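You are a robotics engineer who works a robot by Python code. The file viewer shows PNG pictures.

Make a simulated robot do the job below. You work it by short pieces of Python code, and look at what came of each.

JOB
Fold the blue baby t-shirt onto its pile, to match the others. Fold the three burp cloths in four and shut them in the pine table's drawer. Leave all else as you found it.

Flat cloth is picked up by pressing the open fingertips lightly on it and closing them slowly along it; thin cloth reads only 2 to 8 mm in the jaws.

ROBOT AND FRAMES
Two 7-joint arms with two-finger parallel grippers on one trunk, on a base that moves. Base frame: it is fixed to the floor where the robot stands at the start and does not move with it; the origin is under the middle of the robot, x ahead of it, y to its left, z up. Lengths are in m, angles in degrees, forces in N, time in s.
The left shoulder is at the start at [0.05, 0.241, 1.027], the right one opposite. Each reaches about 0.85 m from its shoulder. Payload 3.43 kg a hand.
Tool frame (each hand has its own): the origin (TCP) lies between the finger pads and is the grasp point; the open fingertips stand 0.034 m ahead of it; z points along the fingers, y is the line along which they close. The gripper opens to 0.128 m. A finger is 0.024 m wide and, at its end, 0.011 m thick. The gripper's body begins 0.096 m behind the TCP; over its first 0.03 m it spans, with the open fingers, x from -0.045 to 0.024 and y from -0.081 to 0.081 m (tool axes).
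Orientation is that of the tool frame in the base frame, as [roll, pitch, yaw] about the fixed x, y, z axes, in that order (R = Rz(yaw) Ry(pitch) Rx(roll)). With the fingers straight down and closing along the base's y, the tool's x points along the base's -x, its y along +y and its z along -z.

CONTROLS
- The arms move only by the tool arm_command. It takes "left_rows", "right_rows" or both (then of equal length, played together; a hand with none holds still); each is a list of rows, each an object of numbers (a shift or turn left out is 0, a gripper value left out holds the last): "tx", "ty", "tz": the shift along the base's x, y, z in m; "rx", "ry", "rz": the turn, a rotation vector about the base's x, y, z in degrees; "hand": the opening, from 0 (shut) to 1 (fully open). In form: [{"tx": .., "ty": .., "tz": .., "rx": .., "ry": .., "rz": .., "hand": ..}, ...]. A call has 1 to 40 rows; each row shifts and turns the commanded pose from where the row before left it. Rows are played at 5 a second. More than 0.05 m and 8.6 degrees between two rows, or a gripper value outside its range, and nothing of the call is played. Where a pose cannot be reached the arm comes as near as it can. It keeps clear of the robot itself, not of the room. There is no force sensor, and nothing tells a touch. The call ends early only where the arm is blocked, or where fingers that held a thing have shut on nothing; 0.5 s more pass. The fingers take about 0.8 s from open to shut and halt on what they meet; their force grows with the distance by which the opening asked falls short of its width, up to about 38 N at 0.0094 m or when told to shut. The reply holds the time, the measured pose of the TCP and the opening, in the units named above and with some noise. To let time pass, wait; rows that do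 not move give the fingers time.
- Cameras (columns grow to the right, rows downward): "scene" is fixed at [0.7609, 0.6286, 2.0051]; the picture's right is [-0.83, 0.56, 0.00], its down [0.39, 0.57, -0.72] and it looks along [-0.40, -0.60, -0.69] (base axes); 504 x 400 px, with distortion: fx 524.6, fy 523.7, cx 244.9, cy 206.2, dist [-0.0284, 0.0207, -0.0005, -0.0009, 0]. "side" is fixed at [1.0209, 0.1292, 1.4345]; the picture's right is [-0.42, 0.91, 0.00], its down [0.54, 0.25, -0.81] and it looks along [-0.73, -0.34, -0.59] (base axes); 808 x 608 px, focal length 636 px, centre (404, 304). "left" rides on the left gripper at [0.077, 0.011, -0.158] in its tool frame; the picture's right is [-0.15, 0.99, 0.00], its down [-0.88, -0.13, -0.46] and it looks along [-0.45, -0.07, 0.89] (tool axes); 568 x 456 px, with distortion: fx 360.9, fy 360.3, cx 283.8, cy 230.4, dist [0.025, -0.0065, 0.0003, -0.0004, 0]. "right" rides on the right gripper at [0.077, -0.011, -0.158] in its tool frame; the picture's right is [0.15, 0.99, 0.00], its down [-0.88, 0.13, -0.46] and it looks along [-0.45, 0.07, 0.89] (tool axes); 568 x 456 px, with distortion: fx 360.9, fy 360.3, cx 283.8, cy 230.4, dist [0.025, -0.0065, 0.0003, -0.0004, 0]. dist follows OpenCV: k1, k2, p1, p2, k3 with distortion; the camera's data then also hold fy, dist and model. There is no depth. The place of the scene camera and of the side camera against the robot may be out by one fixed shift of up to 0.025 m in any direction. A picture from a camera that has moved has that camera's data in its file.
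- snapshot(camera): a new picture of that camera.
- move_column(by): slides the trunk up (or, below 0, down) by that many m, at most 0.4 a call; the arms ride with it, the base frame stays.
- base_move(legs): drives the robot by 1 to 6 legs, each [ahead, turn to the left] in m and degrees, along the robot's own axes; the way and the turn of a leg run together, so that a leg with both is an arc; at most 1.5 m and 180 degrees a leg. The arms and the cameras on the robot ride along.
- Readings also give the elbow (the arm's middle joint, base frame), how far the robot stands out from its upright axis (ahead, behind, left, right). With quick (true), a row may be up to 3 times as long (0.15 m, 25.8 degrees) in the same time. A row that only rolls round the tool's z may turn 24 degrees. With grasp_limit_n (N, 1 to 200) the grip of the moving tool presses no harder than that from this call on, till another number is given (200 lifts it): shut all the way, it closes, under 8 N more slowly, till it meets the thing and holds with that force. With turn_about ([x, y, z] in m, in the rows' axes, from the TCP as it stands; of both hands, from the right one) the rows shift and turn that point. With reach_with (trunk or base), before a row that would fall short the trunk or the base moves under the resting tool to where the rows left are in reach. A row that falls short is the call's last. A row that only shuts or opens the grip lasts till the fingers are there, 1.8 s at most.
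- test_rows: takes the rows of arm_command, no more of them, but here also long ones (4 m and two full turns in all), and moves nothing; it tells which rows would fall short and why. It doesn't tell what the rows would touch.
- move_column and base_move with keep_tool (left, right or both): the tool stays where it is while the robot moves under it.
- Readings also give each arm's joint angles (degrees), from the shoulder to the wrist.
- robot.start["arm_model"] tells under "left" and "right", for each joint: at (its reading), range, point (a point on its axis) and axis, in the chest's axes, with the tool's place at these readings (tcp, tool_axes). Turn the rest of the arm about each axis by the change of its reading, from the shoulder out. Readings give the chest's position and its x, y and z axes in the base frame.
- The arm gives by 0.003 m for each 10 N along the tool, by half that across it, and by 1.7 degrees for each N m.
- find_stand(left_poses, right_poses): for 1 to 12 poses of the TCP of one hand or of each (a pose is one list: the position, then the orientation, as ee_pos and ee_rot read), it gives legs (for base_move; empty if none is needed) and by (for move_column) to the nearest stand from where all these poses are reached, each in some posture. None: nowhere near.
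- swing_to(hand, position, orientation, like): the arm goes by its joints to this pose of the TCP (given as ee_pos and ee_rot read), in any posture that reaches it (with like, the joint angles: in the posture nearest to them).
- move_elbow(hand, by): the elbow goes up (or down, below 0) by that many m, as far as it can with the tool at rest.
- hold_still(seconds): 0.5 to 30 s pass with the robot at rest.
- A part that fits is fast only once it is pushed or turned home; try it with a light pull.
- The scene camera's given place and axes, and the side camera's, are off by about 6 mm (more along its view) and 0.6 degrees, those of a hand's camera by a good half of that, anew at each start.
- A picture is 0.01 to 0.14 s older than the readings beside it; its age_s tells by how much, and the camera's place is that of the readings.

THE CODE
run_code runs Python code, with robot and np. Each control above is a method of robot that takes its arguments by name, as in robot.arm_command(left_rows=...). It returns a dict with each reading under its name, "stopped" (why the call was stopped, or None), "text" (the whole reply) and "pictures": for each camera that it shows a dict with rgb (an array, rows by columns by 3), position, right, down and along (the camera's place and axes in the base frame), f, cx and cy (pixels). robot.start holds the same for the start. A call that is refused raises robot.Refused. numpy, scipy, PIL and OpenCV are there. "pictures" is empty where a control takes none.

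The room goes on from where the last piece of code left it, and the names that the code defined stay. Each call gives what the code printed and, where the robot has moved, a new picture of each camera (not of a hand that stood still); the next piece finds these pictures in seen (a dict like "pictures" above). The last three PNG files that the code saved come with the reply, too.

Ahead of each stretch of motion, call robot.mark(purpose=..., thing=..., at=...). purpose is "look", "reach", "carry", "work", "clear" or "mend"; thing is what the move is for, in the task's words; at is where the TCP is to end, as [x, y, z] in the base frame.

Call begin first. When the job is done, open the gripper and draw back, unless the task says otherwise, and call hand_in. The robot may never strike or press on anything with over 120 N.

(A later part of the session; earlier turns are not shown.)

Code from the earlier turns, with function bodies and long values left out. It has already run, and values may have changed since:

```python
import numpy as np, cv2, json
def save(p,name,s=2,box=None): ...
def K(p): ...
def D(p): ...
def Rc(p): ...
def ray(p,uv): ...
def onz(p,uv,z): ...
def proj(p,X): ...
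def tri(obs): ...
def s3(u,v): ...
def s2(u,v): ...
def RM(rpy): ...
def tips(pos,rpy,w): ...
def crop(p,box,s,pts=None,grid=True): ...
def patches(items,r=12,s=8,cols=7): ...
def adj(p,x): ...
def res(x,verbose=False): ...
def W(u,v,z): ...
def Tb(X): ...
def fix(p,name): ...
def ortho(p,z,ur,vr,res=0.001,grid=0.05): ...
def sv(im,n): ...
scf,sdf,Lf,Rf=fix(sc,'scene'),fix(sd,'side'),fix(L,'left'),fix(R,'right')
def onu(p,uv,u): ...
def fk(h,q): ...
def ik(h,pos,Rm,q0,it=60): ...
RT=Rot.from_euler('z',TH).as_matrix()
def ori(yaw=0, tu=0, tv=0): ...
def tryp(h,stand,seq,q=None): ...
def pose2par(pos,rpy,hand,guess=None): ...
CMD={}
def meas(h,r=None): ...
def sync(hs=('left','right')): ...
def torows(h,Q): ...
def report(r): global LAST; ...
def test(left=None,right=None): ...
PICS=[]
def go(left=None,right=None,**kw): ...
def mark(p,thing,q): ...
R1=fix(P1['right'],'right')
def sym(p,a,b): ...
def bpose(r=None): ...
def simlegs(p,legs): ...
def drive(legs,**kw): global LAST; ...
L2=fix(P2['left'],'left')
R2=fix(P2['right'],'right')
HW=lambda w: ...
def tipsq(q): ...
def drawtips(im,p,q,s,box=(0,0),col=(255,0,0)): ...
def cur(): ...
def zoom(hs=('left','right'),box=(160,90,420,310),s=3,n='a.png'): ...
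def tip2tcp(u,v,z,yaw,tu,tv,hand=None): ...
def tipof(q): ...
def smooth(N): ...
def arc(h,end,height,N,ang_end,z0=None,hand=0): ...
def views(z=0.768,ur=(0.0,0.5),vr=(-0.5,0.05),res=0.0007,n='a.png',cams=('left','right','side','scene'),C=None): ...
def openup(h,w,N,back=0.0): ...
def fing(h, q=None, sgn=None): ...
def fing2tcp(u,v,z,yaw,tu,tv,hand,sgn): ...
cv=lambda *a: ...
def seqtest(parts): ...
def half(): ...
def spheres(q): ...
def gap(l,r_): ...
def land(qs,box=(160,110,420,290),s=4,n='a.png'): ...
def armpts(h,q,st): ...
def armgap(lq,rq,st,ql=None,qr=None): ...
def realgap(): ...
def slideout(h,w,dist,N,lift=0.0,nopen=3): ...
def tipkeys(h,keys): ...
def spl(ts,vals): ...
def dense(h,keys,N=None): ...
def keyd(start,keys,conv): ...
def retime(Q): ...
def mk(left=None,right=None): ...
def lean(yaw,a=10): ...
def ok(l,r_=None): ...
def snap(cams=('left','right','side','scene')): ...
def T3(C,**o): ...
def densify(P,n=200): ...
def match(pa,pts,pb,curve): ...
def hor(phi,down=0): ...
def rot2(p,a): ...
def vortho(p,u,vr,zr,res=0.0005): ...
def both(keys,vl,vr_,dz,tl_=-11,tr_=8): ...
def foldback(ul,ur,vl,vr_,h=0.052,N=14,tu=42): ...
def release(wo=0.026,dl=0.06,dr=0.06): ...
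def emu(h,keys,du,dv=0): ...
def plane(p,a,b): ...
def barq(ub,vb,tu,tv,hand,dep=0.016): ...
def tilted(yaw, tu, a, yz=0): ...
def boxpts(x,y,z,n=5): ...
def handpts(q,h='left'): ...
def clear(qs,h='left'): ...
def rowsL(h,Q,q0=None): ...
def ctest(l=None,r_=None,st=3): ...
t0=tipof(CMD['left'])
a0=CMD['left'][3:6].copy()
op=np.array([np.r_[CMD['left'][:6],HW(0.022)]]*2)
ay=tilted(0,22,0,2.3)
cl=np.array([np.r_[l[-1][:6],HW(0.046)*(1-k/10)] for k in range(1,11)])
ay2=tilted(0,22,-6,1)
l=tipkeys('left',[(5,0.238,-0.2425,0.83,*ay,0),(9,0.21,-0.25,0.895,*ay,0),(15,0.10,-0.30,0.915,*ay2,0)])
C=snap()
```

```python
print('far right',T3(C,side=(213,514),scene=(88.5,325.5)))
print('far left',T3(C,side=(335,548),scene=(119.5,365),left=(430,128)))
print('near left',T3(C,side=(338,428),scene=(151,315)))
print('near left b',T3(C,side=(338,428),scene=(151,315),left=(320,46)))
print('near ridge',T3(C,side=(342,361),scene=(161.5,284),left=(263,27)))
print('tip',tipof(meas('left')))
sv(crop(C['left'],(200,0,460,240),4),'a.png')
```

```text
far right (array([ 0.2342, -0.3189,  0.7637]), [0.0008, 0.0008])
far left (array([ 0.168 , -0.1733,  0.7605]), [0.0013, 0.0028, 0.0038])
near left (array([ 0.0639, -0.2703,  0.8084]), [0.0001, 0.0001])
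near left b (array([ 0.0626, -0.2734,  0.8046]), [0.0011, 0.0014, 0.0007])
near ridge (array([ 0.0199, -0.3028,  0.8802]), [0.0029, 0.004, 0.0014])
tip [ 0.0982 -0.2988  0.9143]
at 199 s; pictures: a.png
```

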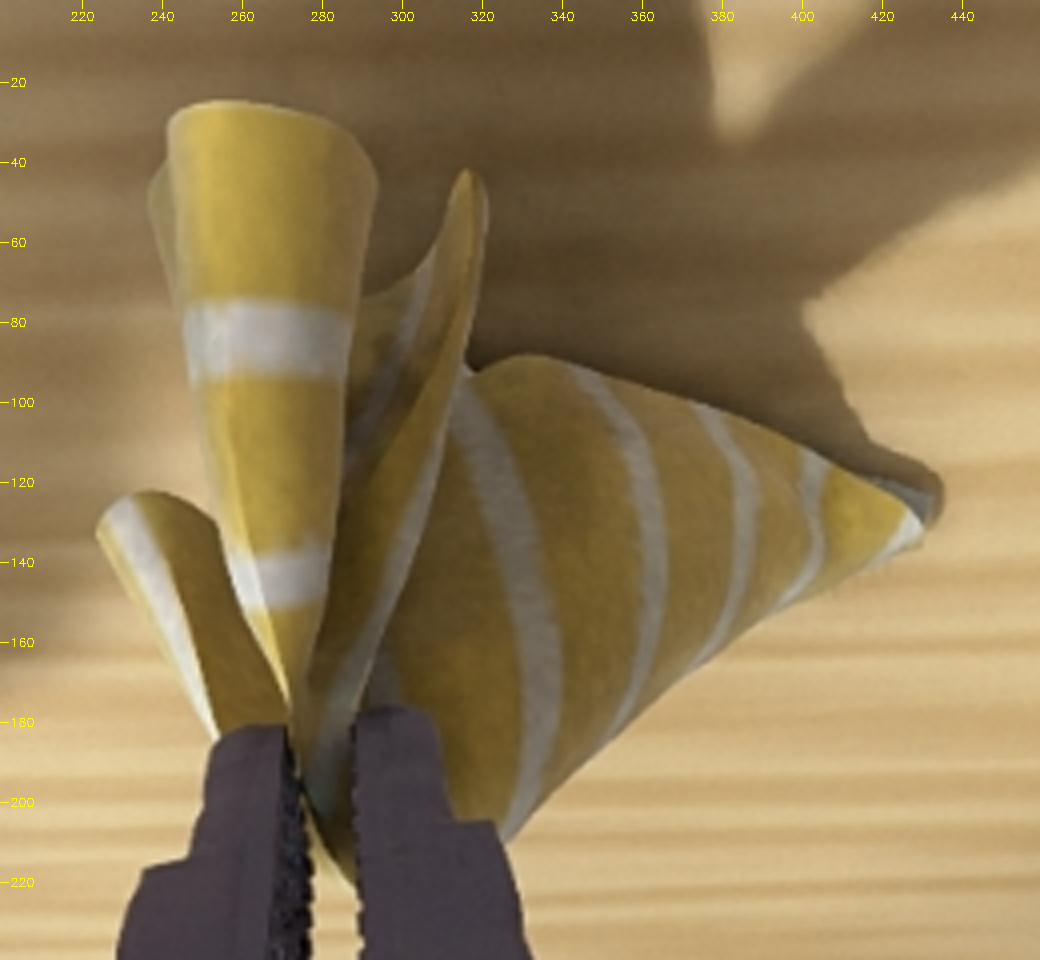

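```python
sv(crop(C['side'],(460,500,660,608),5),'a.png')
ims=[]
for nm,p in(('scf',scf),('sdf',sdf),('L2',L2),('R2',R2),('R1',R1)):
    print(nm,Tb(p['position']).round(2),(RT.T@np.array(p['along'])).round(2))
print(len(PICS),[list(p.keys()) for p in PICS if p][:10])
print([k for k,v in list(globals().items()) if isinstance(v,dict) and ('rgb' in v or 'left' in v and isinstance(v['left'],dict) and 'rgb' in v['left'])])
```

```text
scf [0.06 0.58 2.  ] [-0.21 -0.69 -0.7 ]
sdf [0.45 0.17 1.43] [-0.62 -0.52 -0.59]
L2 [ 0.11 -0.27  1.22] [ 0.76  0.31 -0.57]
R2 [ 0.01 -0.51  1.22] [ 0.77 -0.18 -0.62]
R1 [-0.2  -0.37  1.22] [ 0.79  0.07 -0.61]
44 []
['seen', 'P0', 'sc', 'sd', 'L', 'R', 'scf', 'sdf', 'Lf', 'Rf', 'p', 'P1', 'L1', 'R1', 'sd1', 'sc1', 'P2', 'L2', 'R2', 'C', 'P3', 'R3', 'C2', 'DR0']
at 199 s; pictures: a.png
```

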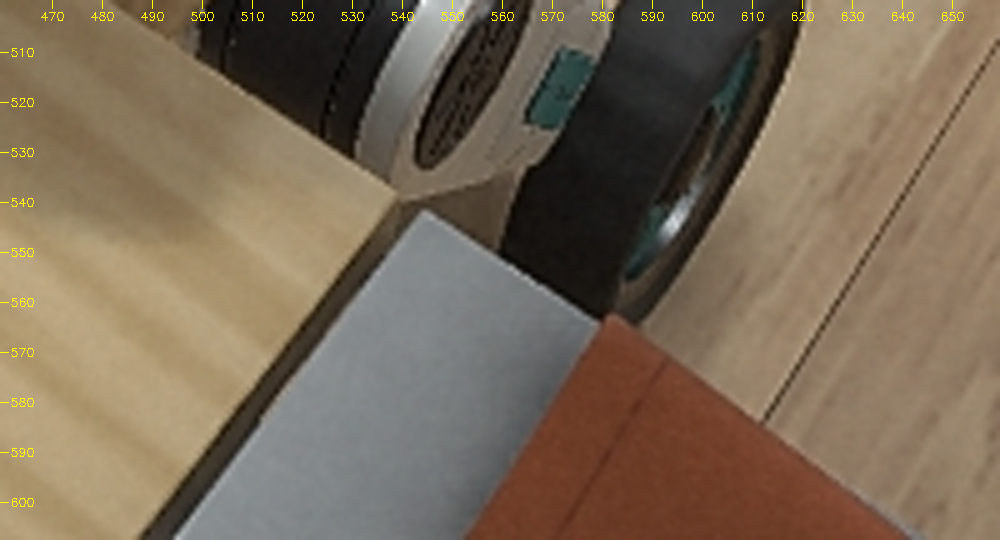

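```python
print(Tb(onz(C['side'],(539,539),0.76)),Tb(onz(C['side'],(544,541.5),0.76)),Tb(onz(C['side'],(544,541.5),0.74)),Tb(onz(C['side'],(581,563),0.77)))
sv(np.hstack([L2['rgb'],Lf['rgb']]),'a.png')
import linecache
ks=[k for k in linecache.cache if k.startswith('code')]
ks.sort(key=lambda k:int(k[4:]))
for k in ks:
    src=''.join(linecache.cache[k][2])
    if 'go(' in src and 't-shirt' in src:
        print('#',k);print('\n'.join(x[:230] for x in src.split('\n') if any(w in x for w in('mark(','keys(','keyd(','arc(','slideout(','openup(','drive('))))
```

```text
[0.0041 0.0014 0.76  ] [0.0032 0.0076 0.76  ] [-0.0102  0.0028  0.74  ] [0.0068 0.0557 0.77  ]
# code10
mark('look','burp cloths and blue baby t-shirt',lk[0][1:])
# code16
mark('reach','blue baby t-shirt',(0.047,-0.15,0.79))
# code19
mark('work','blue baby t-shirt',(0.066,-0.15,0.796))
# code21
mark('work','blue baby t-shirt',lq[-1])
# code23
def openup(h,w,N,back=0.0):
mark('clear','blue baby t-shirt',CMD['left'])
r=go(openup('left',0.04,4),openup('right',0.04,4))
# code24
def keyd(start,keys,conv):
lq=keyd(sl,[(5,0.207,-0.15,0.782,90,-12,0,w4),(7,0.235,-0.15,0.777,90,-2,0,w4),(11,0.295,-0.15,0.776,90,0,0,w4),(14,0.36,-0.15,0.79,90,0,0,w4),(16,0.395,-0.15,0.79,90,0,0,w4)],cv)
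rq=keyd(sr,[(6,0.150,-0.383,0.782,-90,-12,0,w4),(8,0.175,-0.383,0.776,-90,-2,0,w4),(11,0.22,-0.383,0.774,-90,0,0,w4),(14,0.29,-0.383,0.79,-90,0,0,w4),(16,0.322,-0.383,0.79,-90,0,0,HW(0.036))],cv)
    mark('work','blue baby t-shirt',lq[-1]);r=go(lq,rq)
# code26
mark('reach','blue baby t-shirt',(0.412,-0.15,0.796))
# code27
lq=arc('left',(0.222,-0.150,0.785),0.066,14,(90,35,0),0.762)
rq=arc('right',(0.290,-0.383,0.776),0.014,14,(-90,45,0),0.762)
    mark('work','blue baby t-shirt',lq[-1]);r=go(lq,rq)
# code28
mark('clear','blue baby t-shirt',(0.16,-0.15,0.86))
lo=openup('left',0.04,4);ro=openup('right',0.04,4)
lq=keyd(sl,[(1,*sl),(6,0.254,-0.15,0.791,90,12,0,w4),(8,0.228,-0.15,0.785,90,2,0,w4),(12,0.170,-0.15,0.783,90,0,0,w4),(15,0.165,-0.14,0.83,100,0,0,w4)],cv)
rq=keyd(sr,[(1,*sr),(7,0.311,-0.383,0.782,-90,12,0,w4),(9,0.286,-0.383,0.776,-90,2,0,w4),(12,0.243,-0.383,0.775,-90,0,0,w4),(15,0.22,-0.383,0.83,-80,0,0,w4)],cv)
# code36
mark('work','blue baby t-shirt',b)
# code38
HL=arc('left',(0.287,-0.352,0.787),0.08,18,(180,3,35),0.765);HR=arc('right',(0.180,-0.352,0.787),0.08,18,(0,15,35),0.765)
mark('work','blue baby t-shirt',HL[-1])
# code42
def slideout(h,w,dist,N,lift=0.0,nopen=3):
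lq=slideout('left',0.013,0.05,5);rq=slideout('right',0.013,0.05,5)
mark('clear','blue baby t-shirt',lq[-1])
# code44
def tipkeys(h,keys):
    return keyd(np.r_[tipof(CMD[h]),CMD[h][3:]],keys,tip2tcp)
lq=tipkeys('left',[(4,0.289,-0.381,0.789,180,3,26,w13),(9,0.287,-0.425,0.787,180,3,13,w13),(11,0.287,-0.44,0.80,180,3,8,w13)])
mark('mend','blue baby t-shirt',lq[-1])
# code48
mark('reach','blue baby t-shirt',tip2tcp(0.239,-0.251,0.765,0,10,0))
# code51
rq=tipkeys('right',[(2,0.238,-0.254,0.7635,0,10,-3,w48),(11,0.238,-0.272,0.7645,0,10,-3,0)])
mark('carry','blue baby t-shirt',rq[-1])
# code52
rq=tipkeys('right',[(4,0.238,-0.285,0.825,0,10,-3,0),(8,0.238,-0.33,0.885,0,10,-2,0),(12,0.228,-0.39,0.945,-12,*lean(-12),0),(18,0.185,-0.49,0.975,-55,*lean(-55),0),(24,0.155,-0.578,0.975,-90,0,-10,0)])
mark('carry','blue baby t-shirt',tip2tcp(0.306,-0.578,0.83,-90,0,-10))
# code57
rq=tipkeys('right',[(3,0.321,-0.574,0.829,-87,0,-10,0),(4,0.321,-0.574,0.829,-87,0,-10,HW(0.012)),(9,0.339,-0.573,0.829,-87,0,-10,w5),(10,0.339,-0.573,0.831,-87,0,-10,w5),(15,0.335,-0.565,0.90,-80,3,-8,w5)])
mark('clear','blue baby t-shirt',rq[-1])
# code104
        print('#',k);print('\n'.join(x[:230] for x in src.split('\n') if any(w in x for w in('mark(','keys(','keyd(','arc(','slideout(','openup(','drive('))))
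at 199 s; pictures: a.png
```

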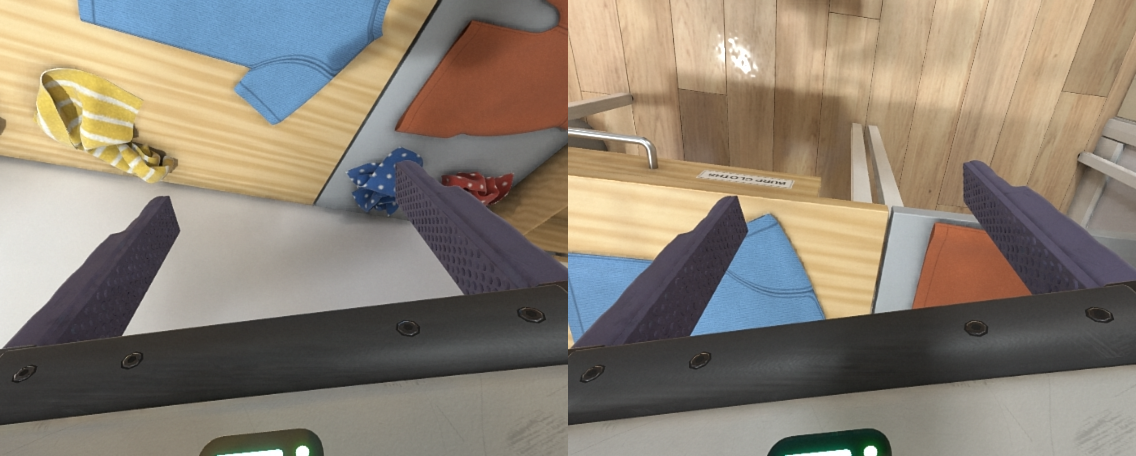

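```python
al=tilted(0,12,0,10)
l=tipkeys('left',[(6,0.065,-0.298,0.875,*tilted(0,20,-3,4),0),(13,0.015,-0.295,0.82,*tilted(0,15,0,8),0),(20,-0.03,-0.29,0.782,*al,0)])
r_=tipkeys('right',[(7,0.085,-0.655,1.21,-115,30,0,0),(12,0.072,-0.665,1.12,-140,18,0,0),(18,0.072,-0.625,0.99,-165,8,-4,0),(24,0.072,-0.55,0.865,-180,3,-10,0),(29,0.072,-0.485,0.79,-180,0,-10,0),(32,0.072,-0.462,0.770,-180,0,-6,0)])
print(gap(l,r_).min(),clear(r_,'right'),clear(l))
if ok(l,r_):
    mark('mend','yellow and green burp cloths',l[-1]);go(l,r_)
C=snap();views(0.765,(-0.10,0.36),(-0.75,-0.02),0.001,'a.png',C=C)
```

```text
0.058 {'table': (0.009, 31), 'front': (0.245, 31), 'wl': (0.305, 31), 'wr': (0.139, 26), 'floor': (0.107, 31), 'pile': (0.074, 29)} {'table': (0.03, 19), 'front': (0.146, 19), 'wl': (0.175, 19), 'wr': (0.29, 19), 'floor': (0.118, 19), 'pile': (0.203, 1)}
every row is in reach
t 207.5 stopped None
left uvz [-0.0393 -0.2901  0.8145] ang [10.5 11.9  2.6] w 0.0084 d [-2.4  1.1 -0.8] q [89.0, 12.6, -85.5, 101.4, -102.1, 96.7, -81.1]
right uvz [ 0.0736 -0.4584  0.8026] ang [-180.     0.1   -6. ] w 0.002 d [ 1.6  0.  -1.2] q [110.6, 20.4, -122.5, 75.7, -68.4, 76.4, 46.0]
base [-0.4708 -0.2879] -0.6 chest z 1.0264
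at 208 s; pictures: scene, right, left, side, a.png
```

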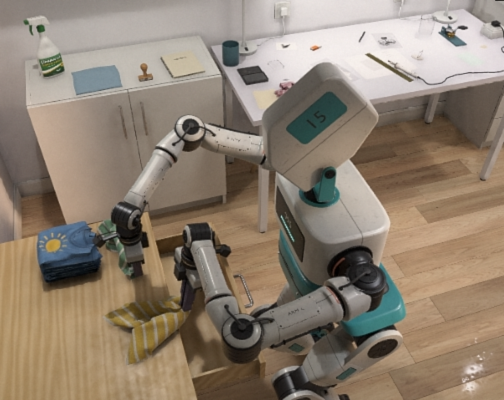

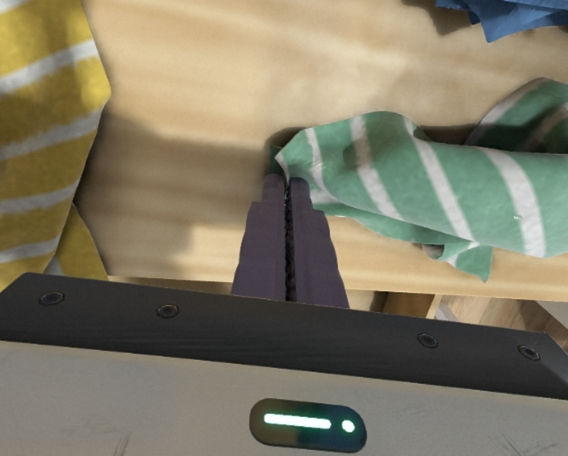

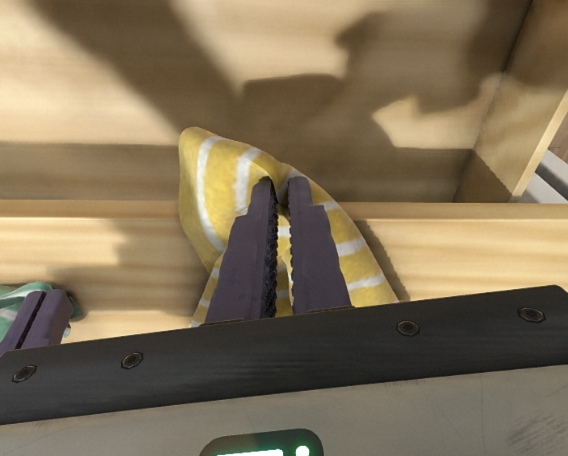

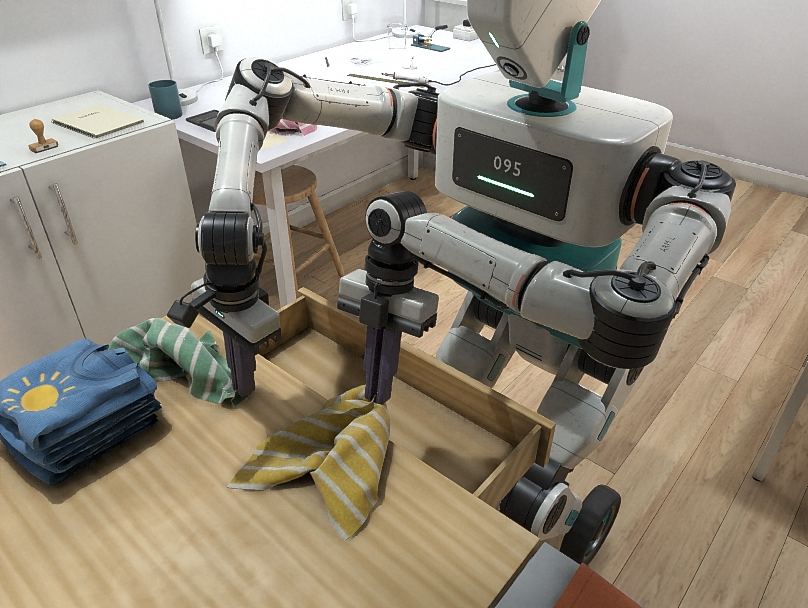

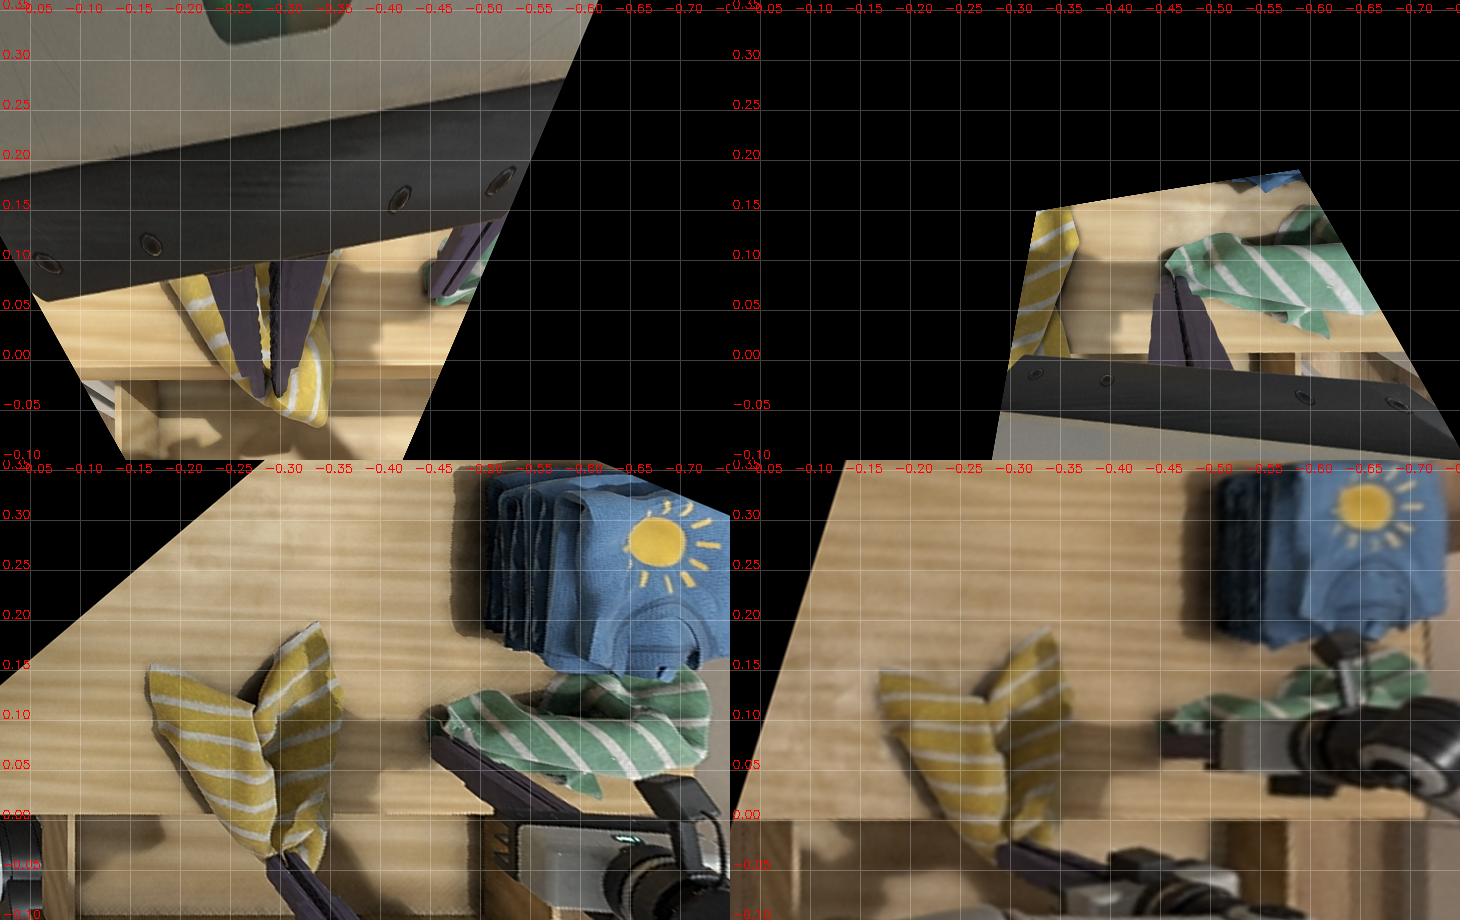

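```python
sv(crop(C['side'],(210,370,410,560),5),'a.png');sv(crop(C['scene'],(95,285,205,375),9),'b.png')
print(T3(C,side=(227,487),scene=(104,316)),T3(C,side=(347,540),scene=(129,365)))
```

```text
(array([ 0.1917, -0.3516,  0.7457]), [0.0001, 0.0001]) (array([ 0.1469, -0.1767,  0.7476]), [0.0001, 0.0001])
at 208 s; pictures: a.png, b.png
```

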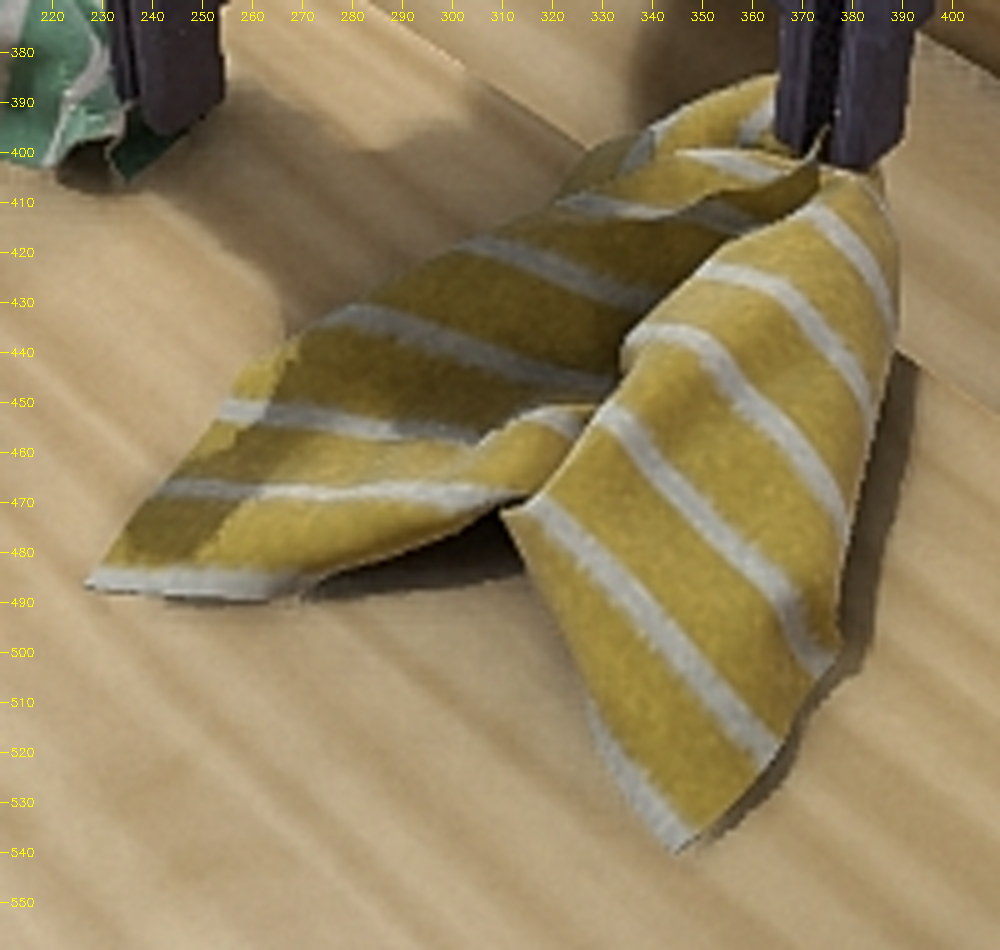

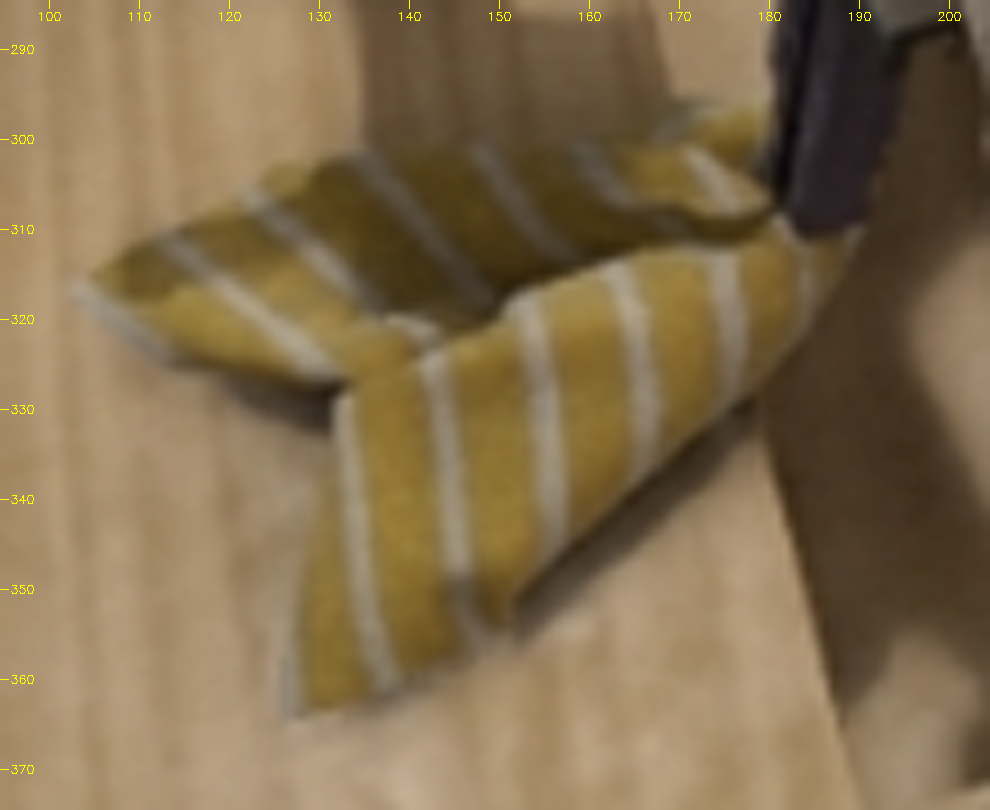

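```python
GP=tipof(CMD['right']).copy()
r_=tipkeys('right',[(1,0.072,-0.462,0.769,-180,0,-6,HW(0.008)),(3,0.072,-0.462,0.769,-180,0,-6,HW(0.02)),(6,0.074,-0.455,0.80,-175,0,-4,HW(0.022)),(12,0.10,-0.40,0.825,-135,0,4,HW(0.026)),(18,0.112,-0.336,0.808,-100,0,8,HW(0.028))])
print(gap(None,r_),clear(r_,'right'))
```

```text
[0.057 0.057 0.057 0.058 0.056 0.055 0.054 0.054 0.053 0.051 0.051 0.05  0.048 0.046 0.046 0.046 0.046 0.046] {'table': (0.007, 2), 'front': (0.244, 2), 'wl': (0.241, 17), 'wr': (0.146, 2), 'floor': (0.105, 2), 'pile': (0.064, 8)}
at 208 s; pictures: none, as the robot has not moved
```

```python
if ok(None,r_):
    mark('mend','yellow burp cloth',tip2tcp(0.172,-0.336,0.808,-100,0,8));go(None,r_)
    drive([[0.06,0]],keep_tool='left')
C=snap()
q=tip2tcp(0.173,-0.331,0.761,-100,0,8,HW(0.028))
s=4;box=(150,60,430,290)
sv(drawtips(crop(C['right'],box,s),C['right'],q,s,box),'a.png')
```

```text
every row is in reach
t 211.9 stopped None
left uvz [-0.0392 -0.2902  0.8145] ang [10.5 11.9  2.6] w 0.0084 d [-2.2  1.  -0.8] q [89.0, 12.6, -85.5, 101.4, -102.1, 96.8, -81.1]
right uvz [ 0.1137 -0.341   0.8397] ang [-100.1   -0.2    8. ] w 0.029 d [ 1.7 -0.3 -2. ] q [102.2, 8.7, -105.7, 53.7, -66.0, 81.2, -38.6]
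base [-0.4708 -0.2879] -0.6 chest z 1.0264
t 213.9 stopped None
left uvz [-0.0395 -0.2903  0.8143] ang [10.5 11.6  2.6] w 0.0084 d [0. 0. 0.] q [88.7, 12.4, -85.2, 112.5, -100.5, 99.3, -70.0]
right uvz [ 0.1733 -0.3418  0.8398] ang [-100.2   -0.2    8. ] w 0.029 d [0. 0. 0.] q [102.3, 8.7, -105.7, 53.8, -66.0, 81.2, -38.5]
base [-0.4105 -0.2882] -0.7 chest z 1.0264
at 214 s; pictures: scene, right, side, a.png
```

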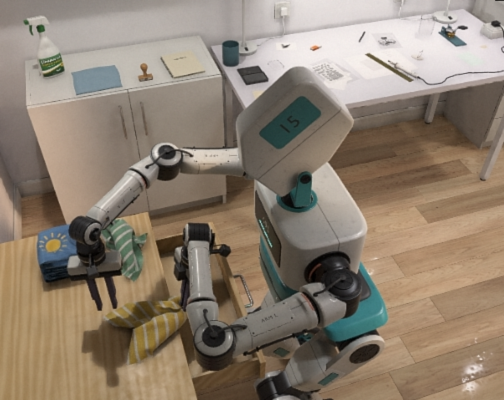

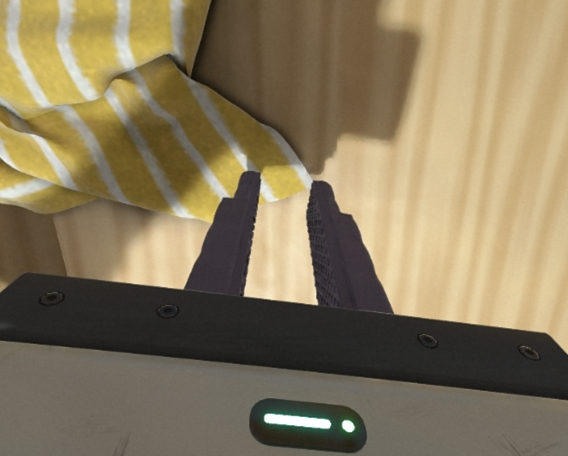

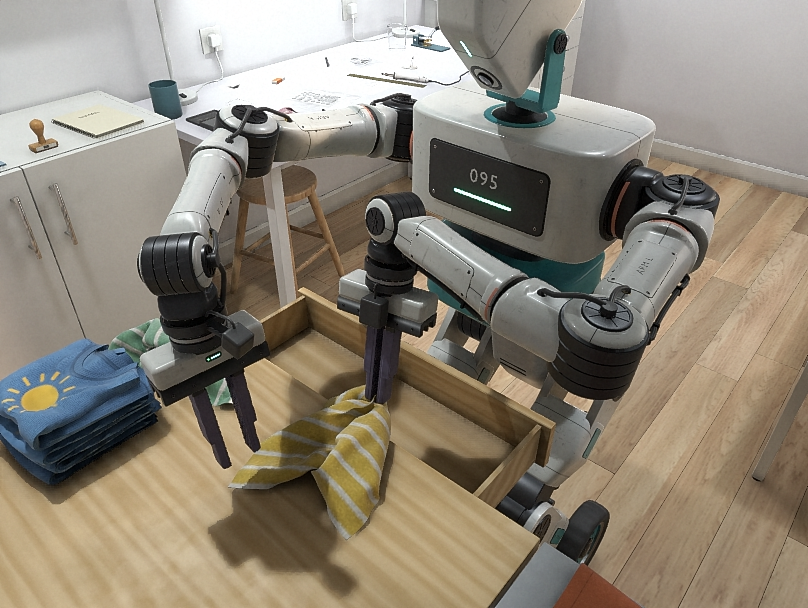

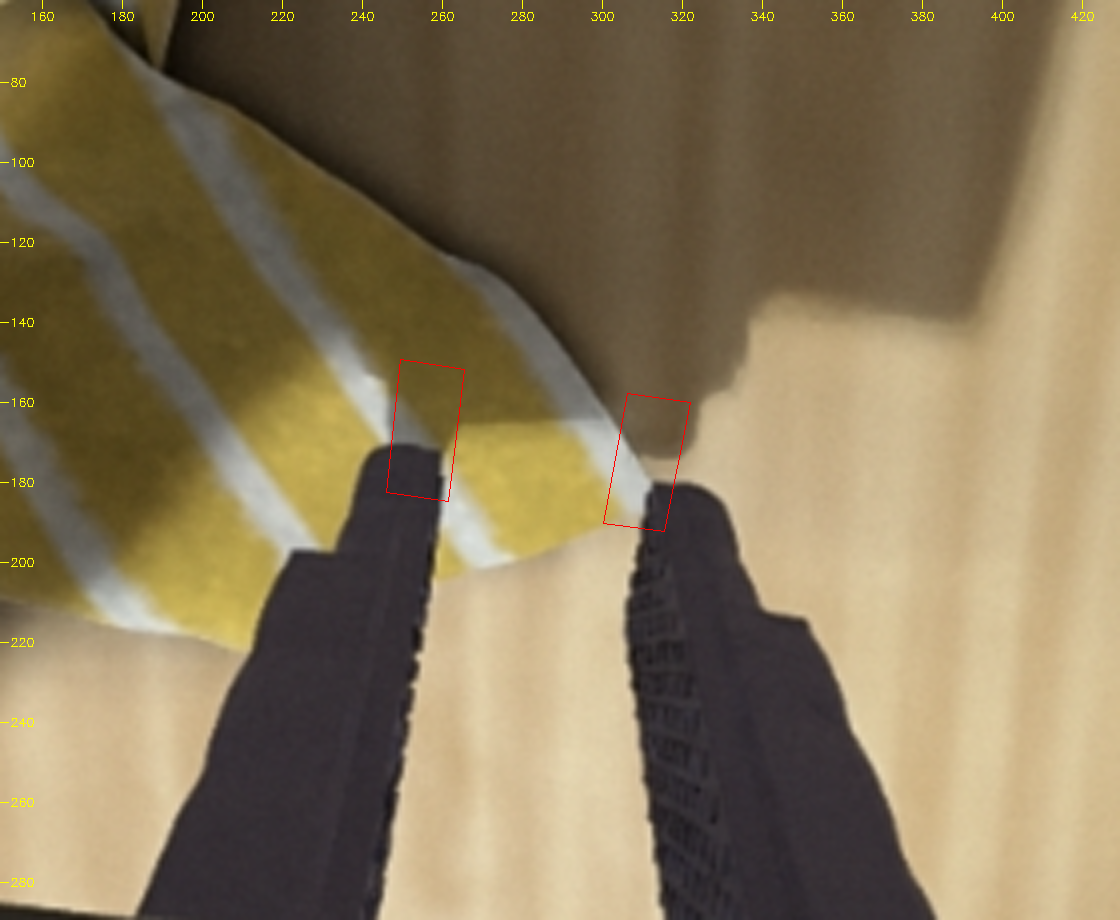

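```python
P_=[Tb(onz(C['right'],uv,0.763))[:2] for uv in[(314,187),(275,130),(258,204)]];print(np.round(P_,4))
e1=P_[1]-P_[0];e1/=np.linalg.norm(e1);e2=P_[2]-P_[0];e2/=np.linalg.norm(e2);print(e1,e2)
yw=-72;n_=np.array([-np.sin(np.radians(yw)),np.cos(np.radians(yw))]);x_=-np.array([np.cos(np.radians(yw)),np.sin(np.radians(yw))])
ct=P_[0]-0.029*n_+0.009*x_;print(ct)
ar=(yw,*lean(yw,-5))
q=tip2tcp(*ct,0.761,*ar,HW(0.026))
sv(drawtips(crop(C['right'],box,s),C['right'],q,s,box),'a.png')
```

```text
[[ 0.1941 -0.342 ]
 [ 0.1681 -0.3027]
 [ 0.1542 -0.3534]]
[-0.5522  0.8337] [-0.9619 -0.2733]
[ 0.1638 -0.3425]
at 214 s; pictures: a.png
```

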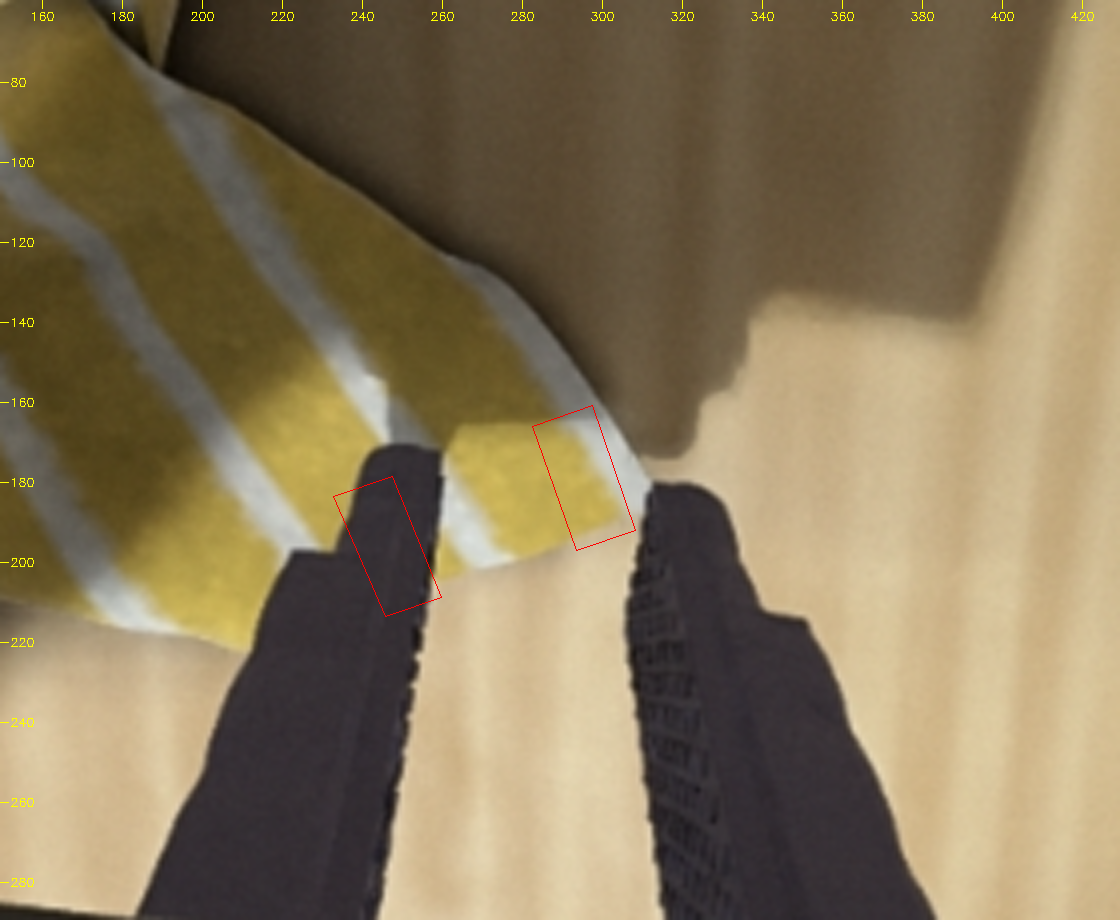

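```python
ct=P_[0]-0.028*n_+0.0145*x_;ar=(yw,0,0)
r_=tipkeys('right',[(4,*ct,0.777,*ar,HW(0.027)),(6,*ct,0.7592,*ar,HW(0.027))])
r_=np.vstack([r_,[np.r_[r_[-1][:6],HW(0.027)*(1-k/7)] for k in range(1,8)]])
print(gap(None,r_).min())
if gap(None,r_).min()>0.02 and ok(None,r_):
    mark('mend','yellow burp cloth',r_[-1]);go(None,r_)
C=snap();sv(crop(C['right'],box,s),'a.png')
```

```text
0.097
every row is in reach
t 218.3 stopped None
left uvz [-0.0395 -0.2902  0.8145] ang [10.5 11.6  2.6] w 0.0084 d [-0.   0.1  0.2] q [88.7, 12.4, -85.2, 112.4, -100.5, 99.3, -70.1]
right uvz [ 0.1628 -0.3364  0.7959] ang [-71.9   0.4   0. ] w 0.0022 d [-0.2  0.5  2.7] q [99.0, 4.7, -107.7, 54.7, -72.9, 81.4, -61.6]
base [-0.4103 -0.2881] -0.7 chest z 1.0264
at 218 s; pictures: scene, right, side, a.png
```

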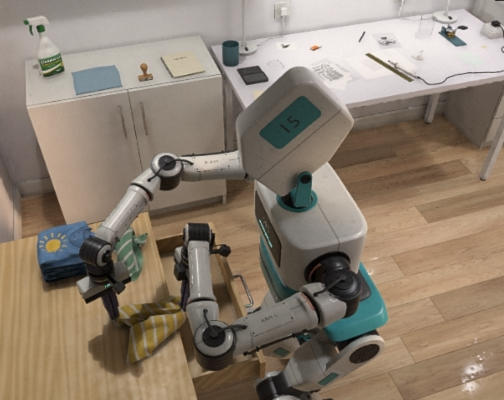

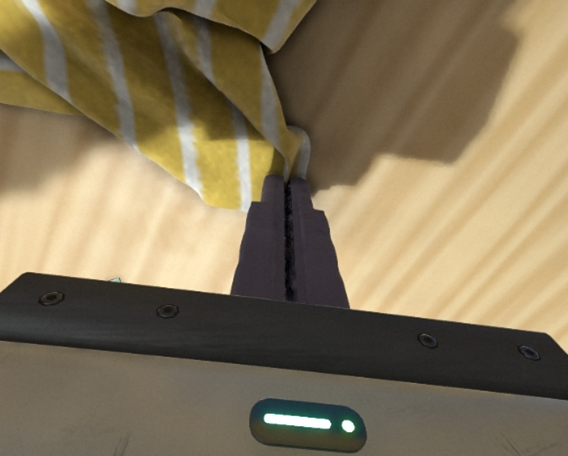

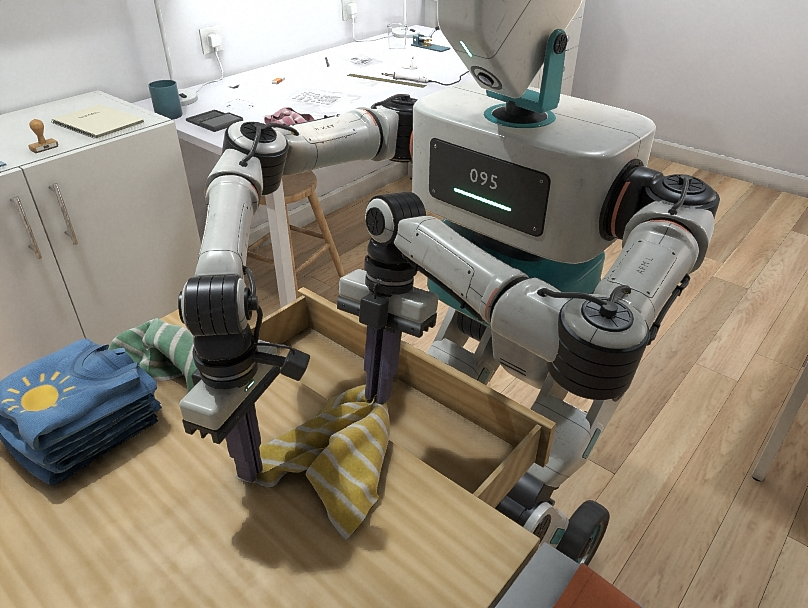

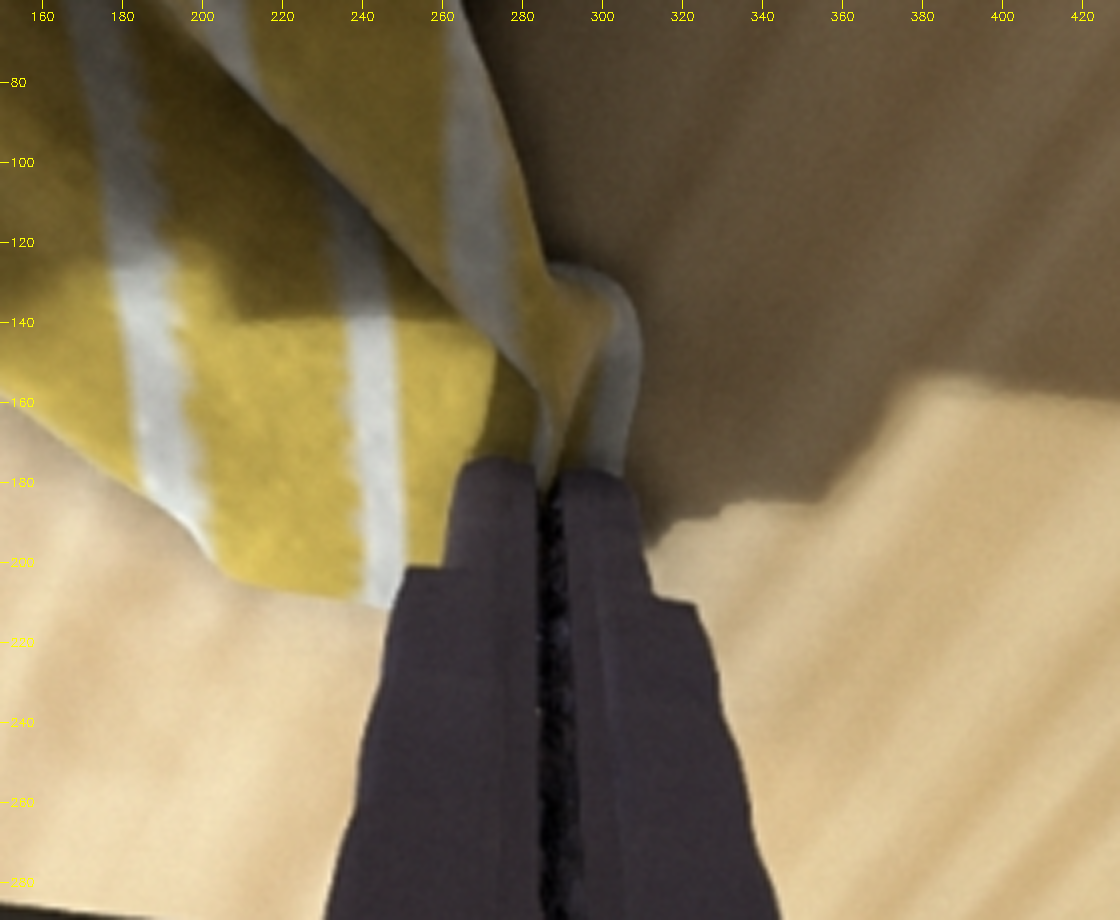

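```python
t0=tipof(CMD['left']);a0=CMD['left'][3:6].copy()
l=tipkeys('left',[(1,*t0,*a0,HW(0.014)),(3,*t0,*a0,HW(0.028)),(6,t0[0],t0[1]+0.01,0.825,18,10,0,HW(0.028)),(12,0.04,-0.21,0.845,55,4,-10,HW(0.028)),(18,0.122,-0.176,0.812,92,0,-14,HW(0.028))])
r_=tipkeys('right',[(3,*ct,0.764,yw,0,0,0),(14,ct[0],ct[1]-0.004,0.769,-84,0,12,0)])
g=gap(l,r_);print(g)
if g.min()>0.02 and ok(l,r_):
    mark('mend','yellow burp cloth',l[-1]);go(l,r_)
C=snap();sv(crop(C['left'],box,s),'a.png')
```

```text
[0.097 0.098 0.098 0.095 0.092 0.091 0.087 0.083 0.077 0.062 0.057 0.057 0.059 0.066 0.077 0.066 0.058 0.055]
every row is in reach
t 222.3 stopped None
left uvz [ 0.1215 -0.1678  0.8446] ang [ 92.2  -0.  -14. ] w 0.0284 d [-0.5 -0.  -0.4] q [86.4, 32.6, -75.7, 82.2, -85.7, 91.0, -37.1]
right uvz [ 0.1631 -0.3477  0.8022] ang [-83.6   0.1  11.7] w 0.0022 d [ 0.1  0.3 -0.1] q [97.9, 14.6, -103.7, 62.0, -69.3, 75.2, -53.1]
base [-0.4103 -0.2881] -0.7 chest z 1.026
at 222 s; pictures: scene, right, left, side, a.png
```

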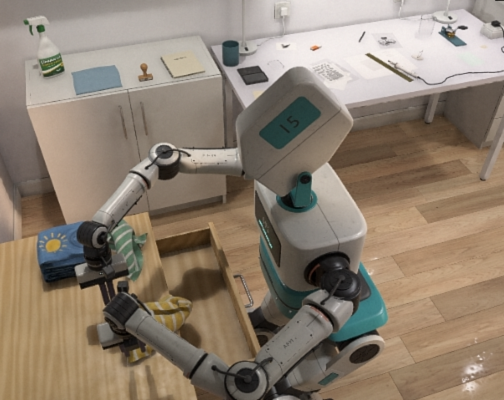

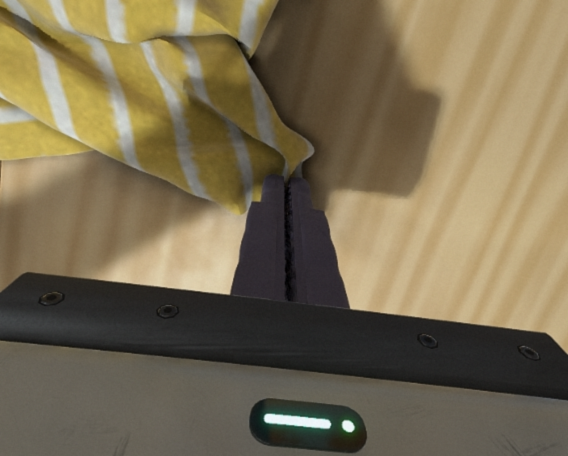

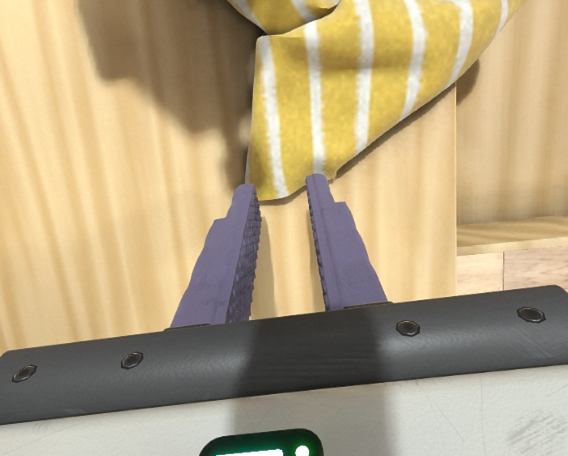

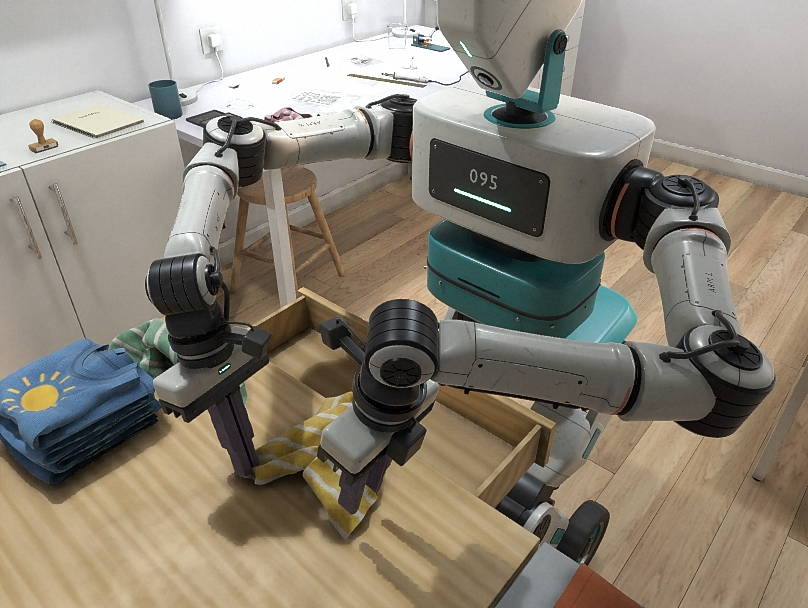

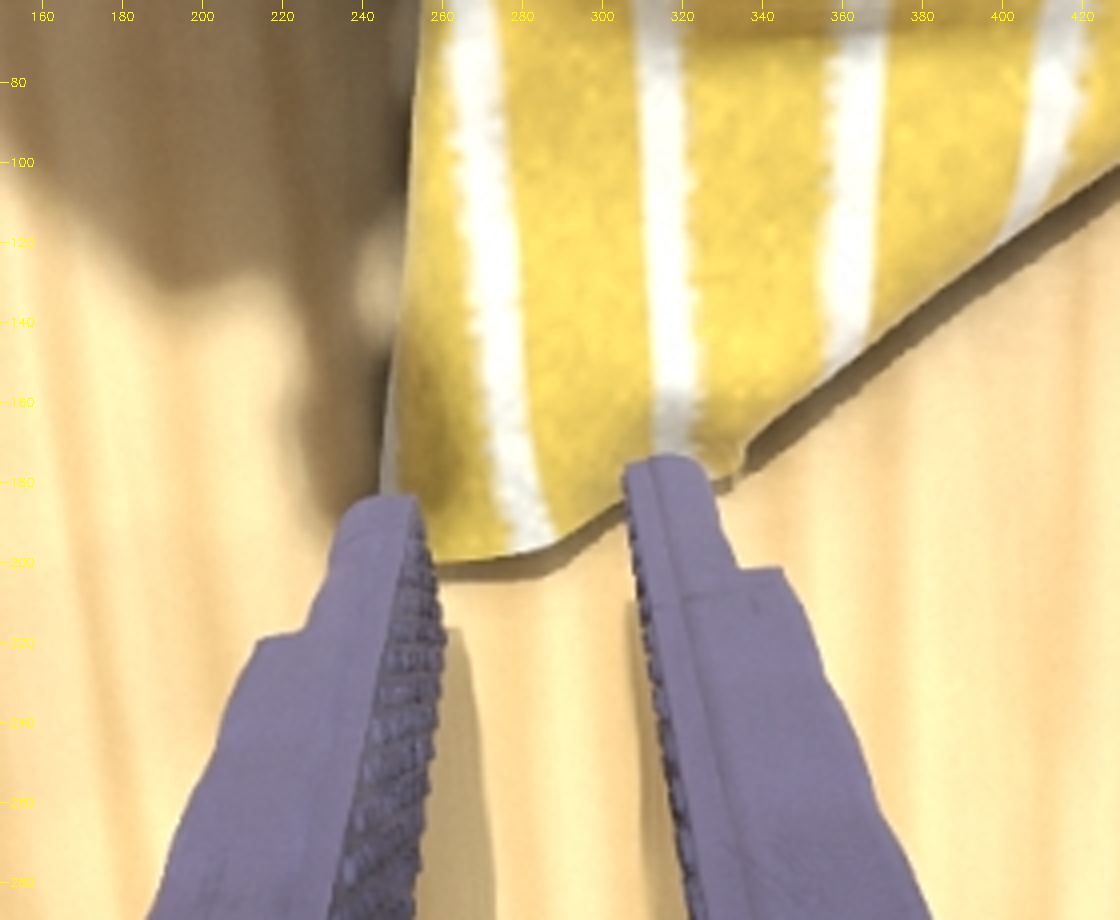

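```python
print(T3(C,side=(347,539),left=(244,200)),T3(C,side=(363,520),left=(283,197)))
for z in(0.763,0.772): print([Tb(onz(C['left'],uv,z))[:2].round(4) for uv in[(244,200),(247,160),(283,197),(335,178)]])
al=(90,0,-11)
q=tip2tcp(0.127,-0.192,0.761,*al,HW(0.027))
sv(drawtips(crop(C['left'],box,s),C['left'],q,s,box),'a.png')
```

```text
(array([ 0.152 , -0.1708,  0.7612]), [0.0001, 0.0001]) (array([ 0.1237, -0.171 ,  0.7673]), [0.0003, 0.0003])
[array([ 0.1516, -0.1709]), array([ 0.1459, -0.1986]), array([ 0.1236, -0.1703]), array([ 0.086, -0.18 ])]
[array([ 0.1502, -0.1722]), array([ 0.1447, -0.1989]), array([ 0.1233, -0.1716]), array([ 0.0869, -0.1809])]
at 222 s; pictures: a.png
```

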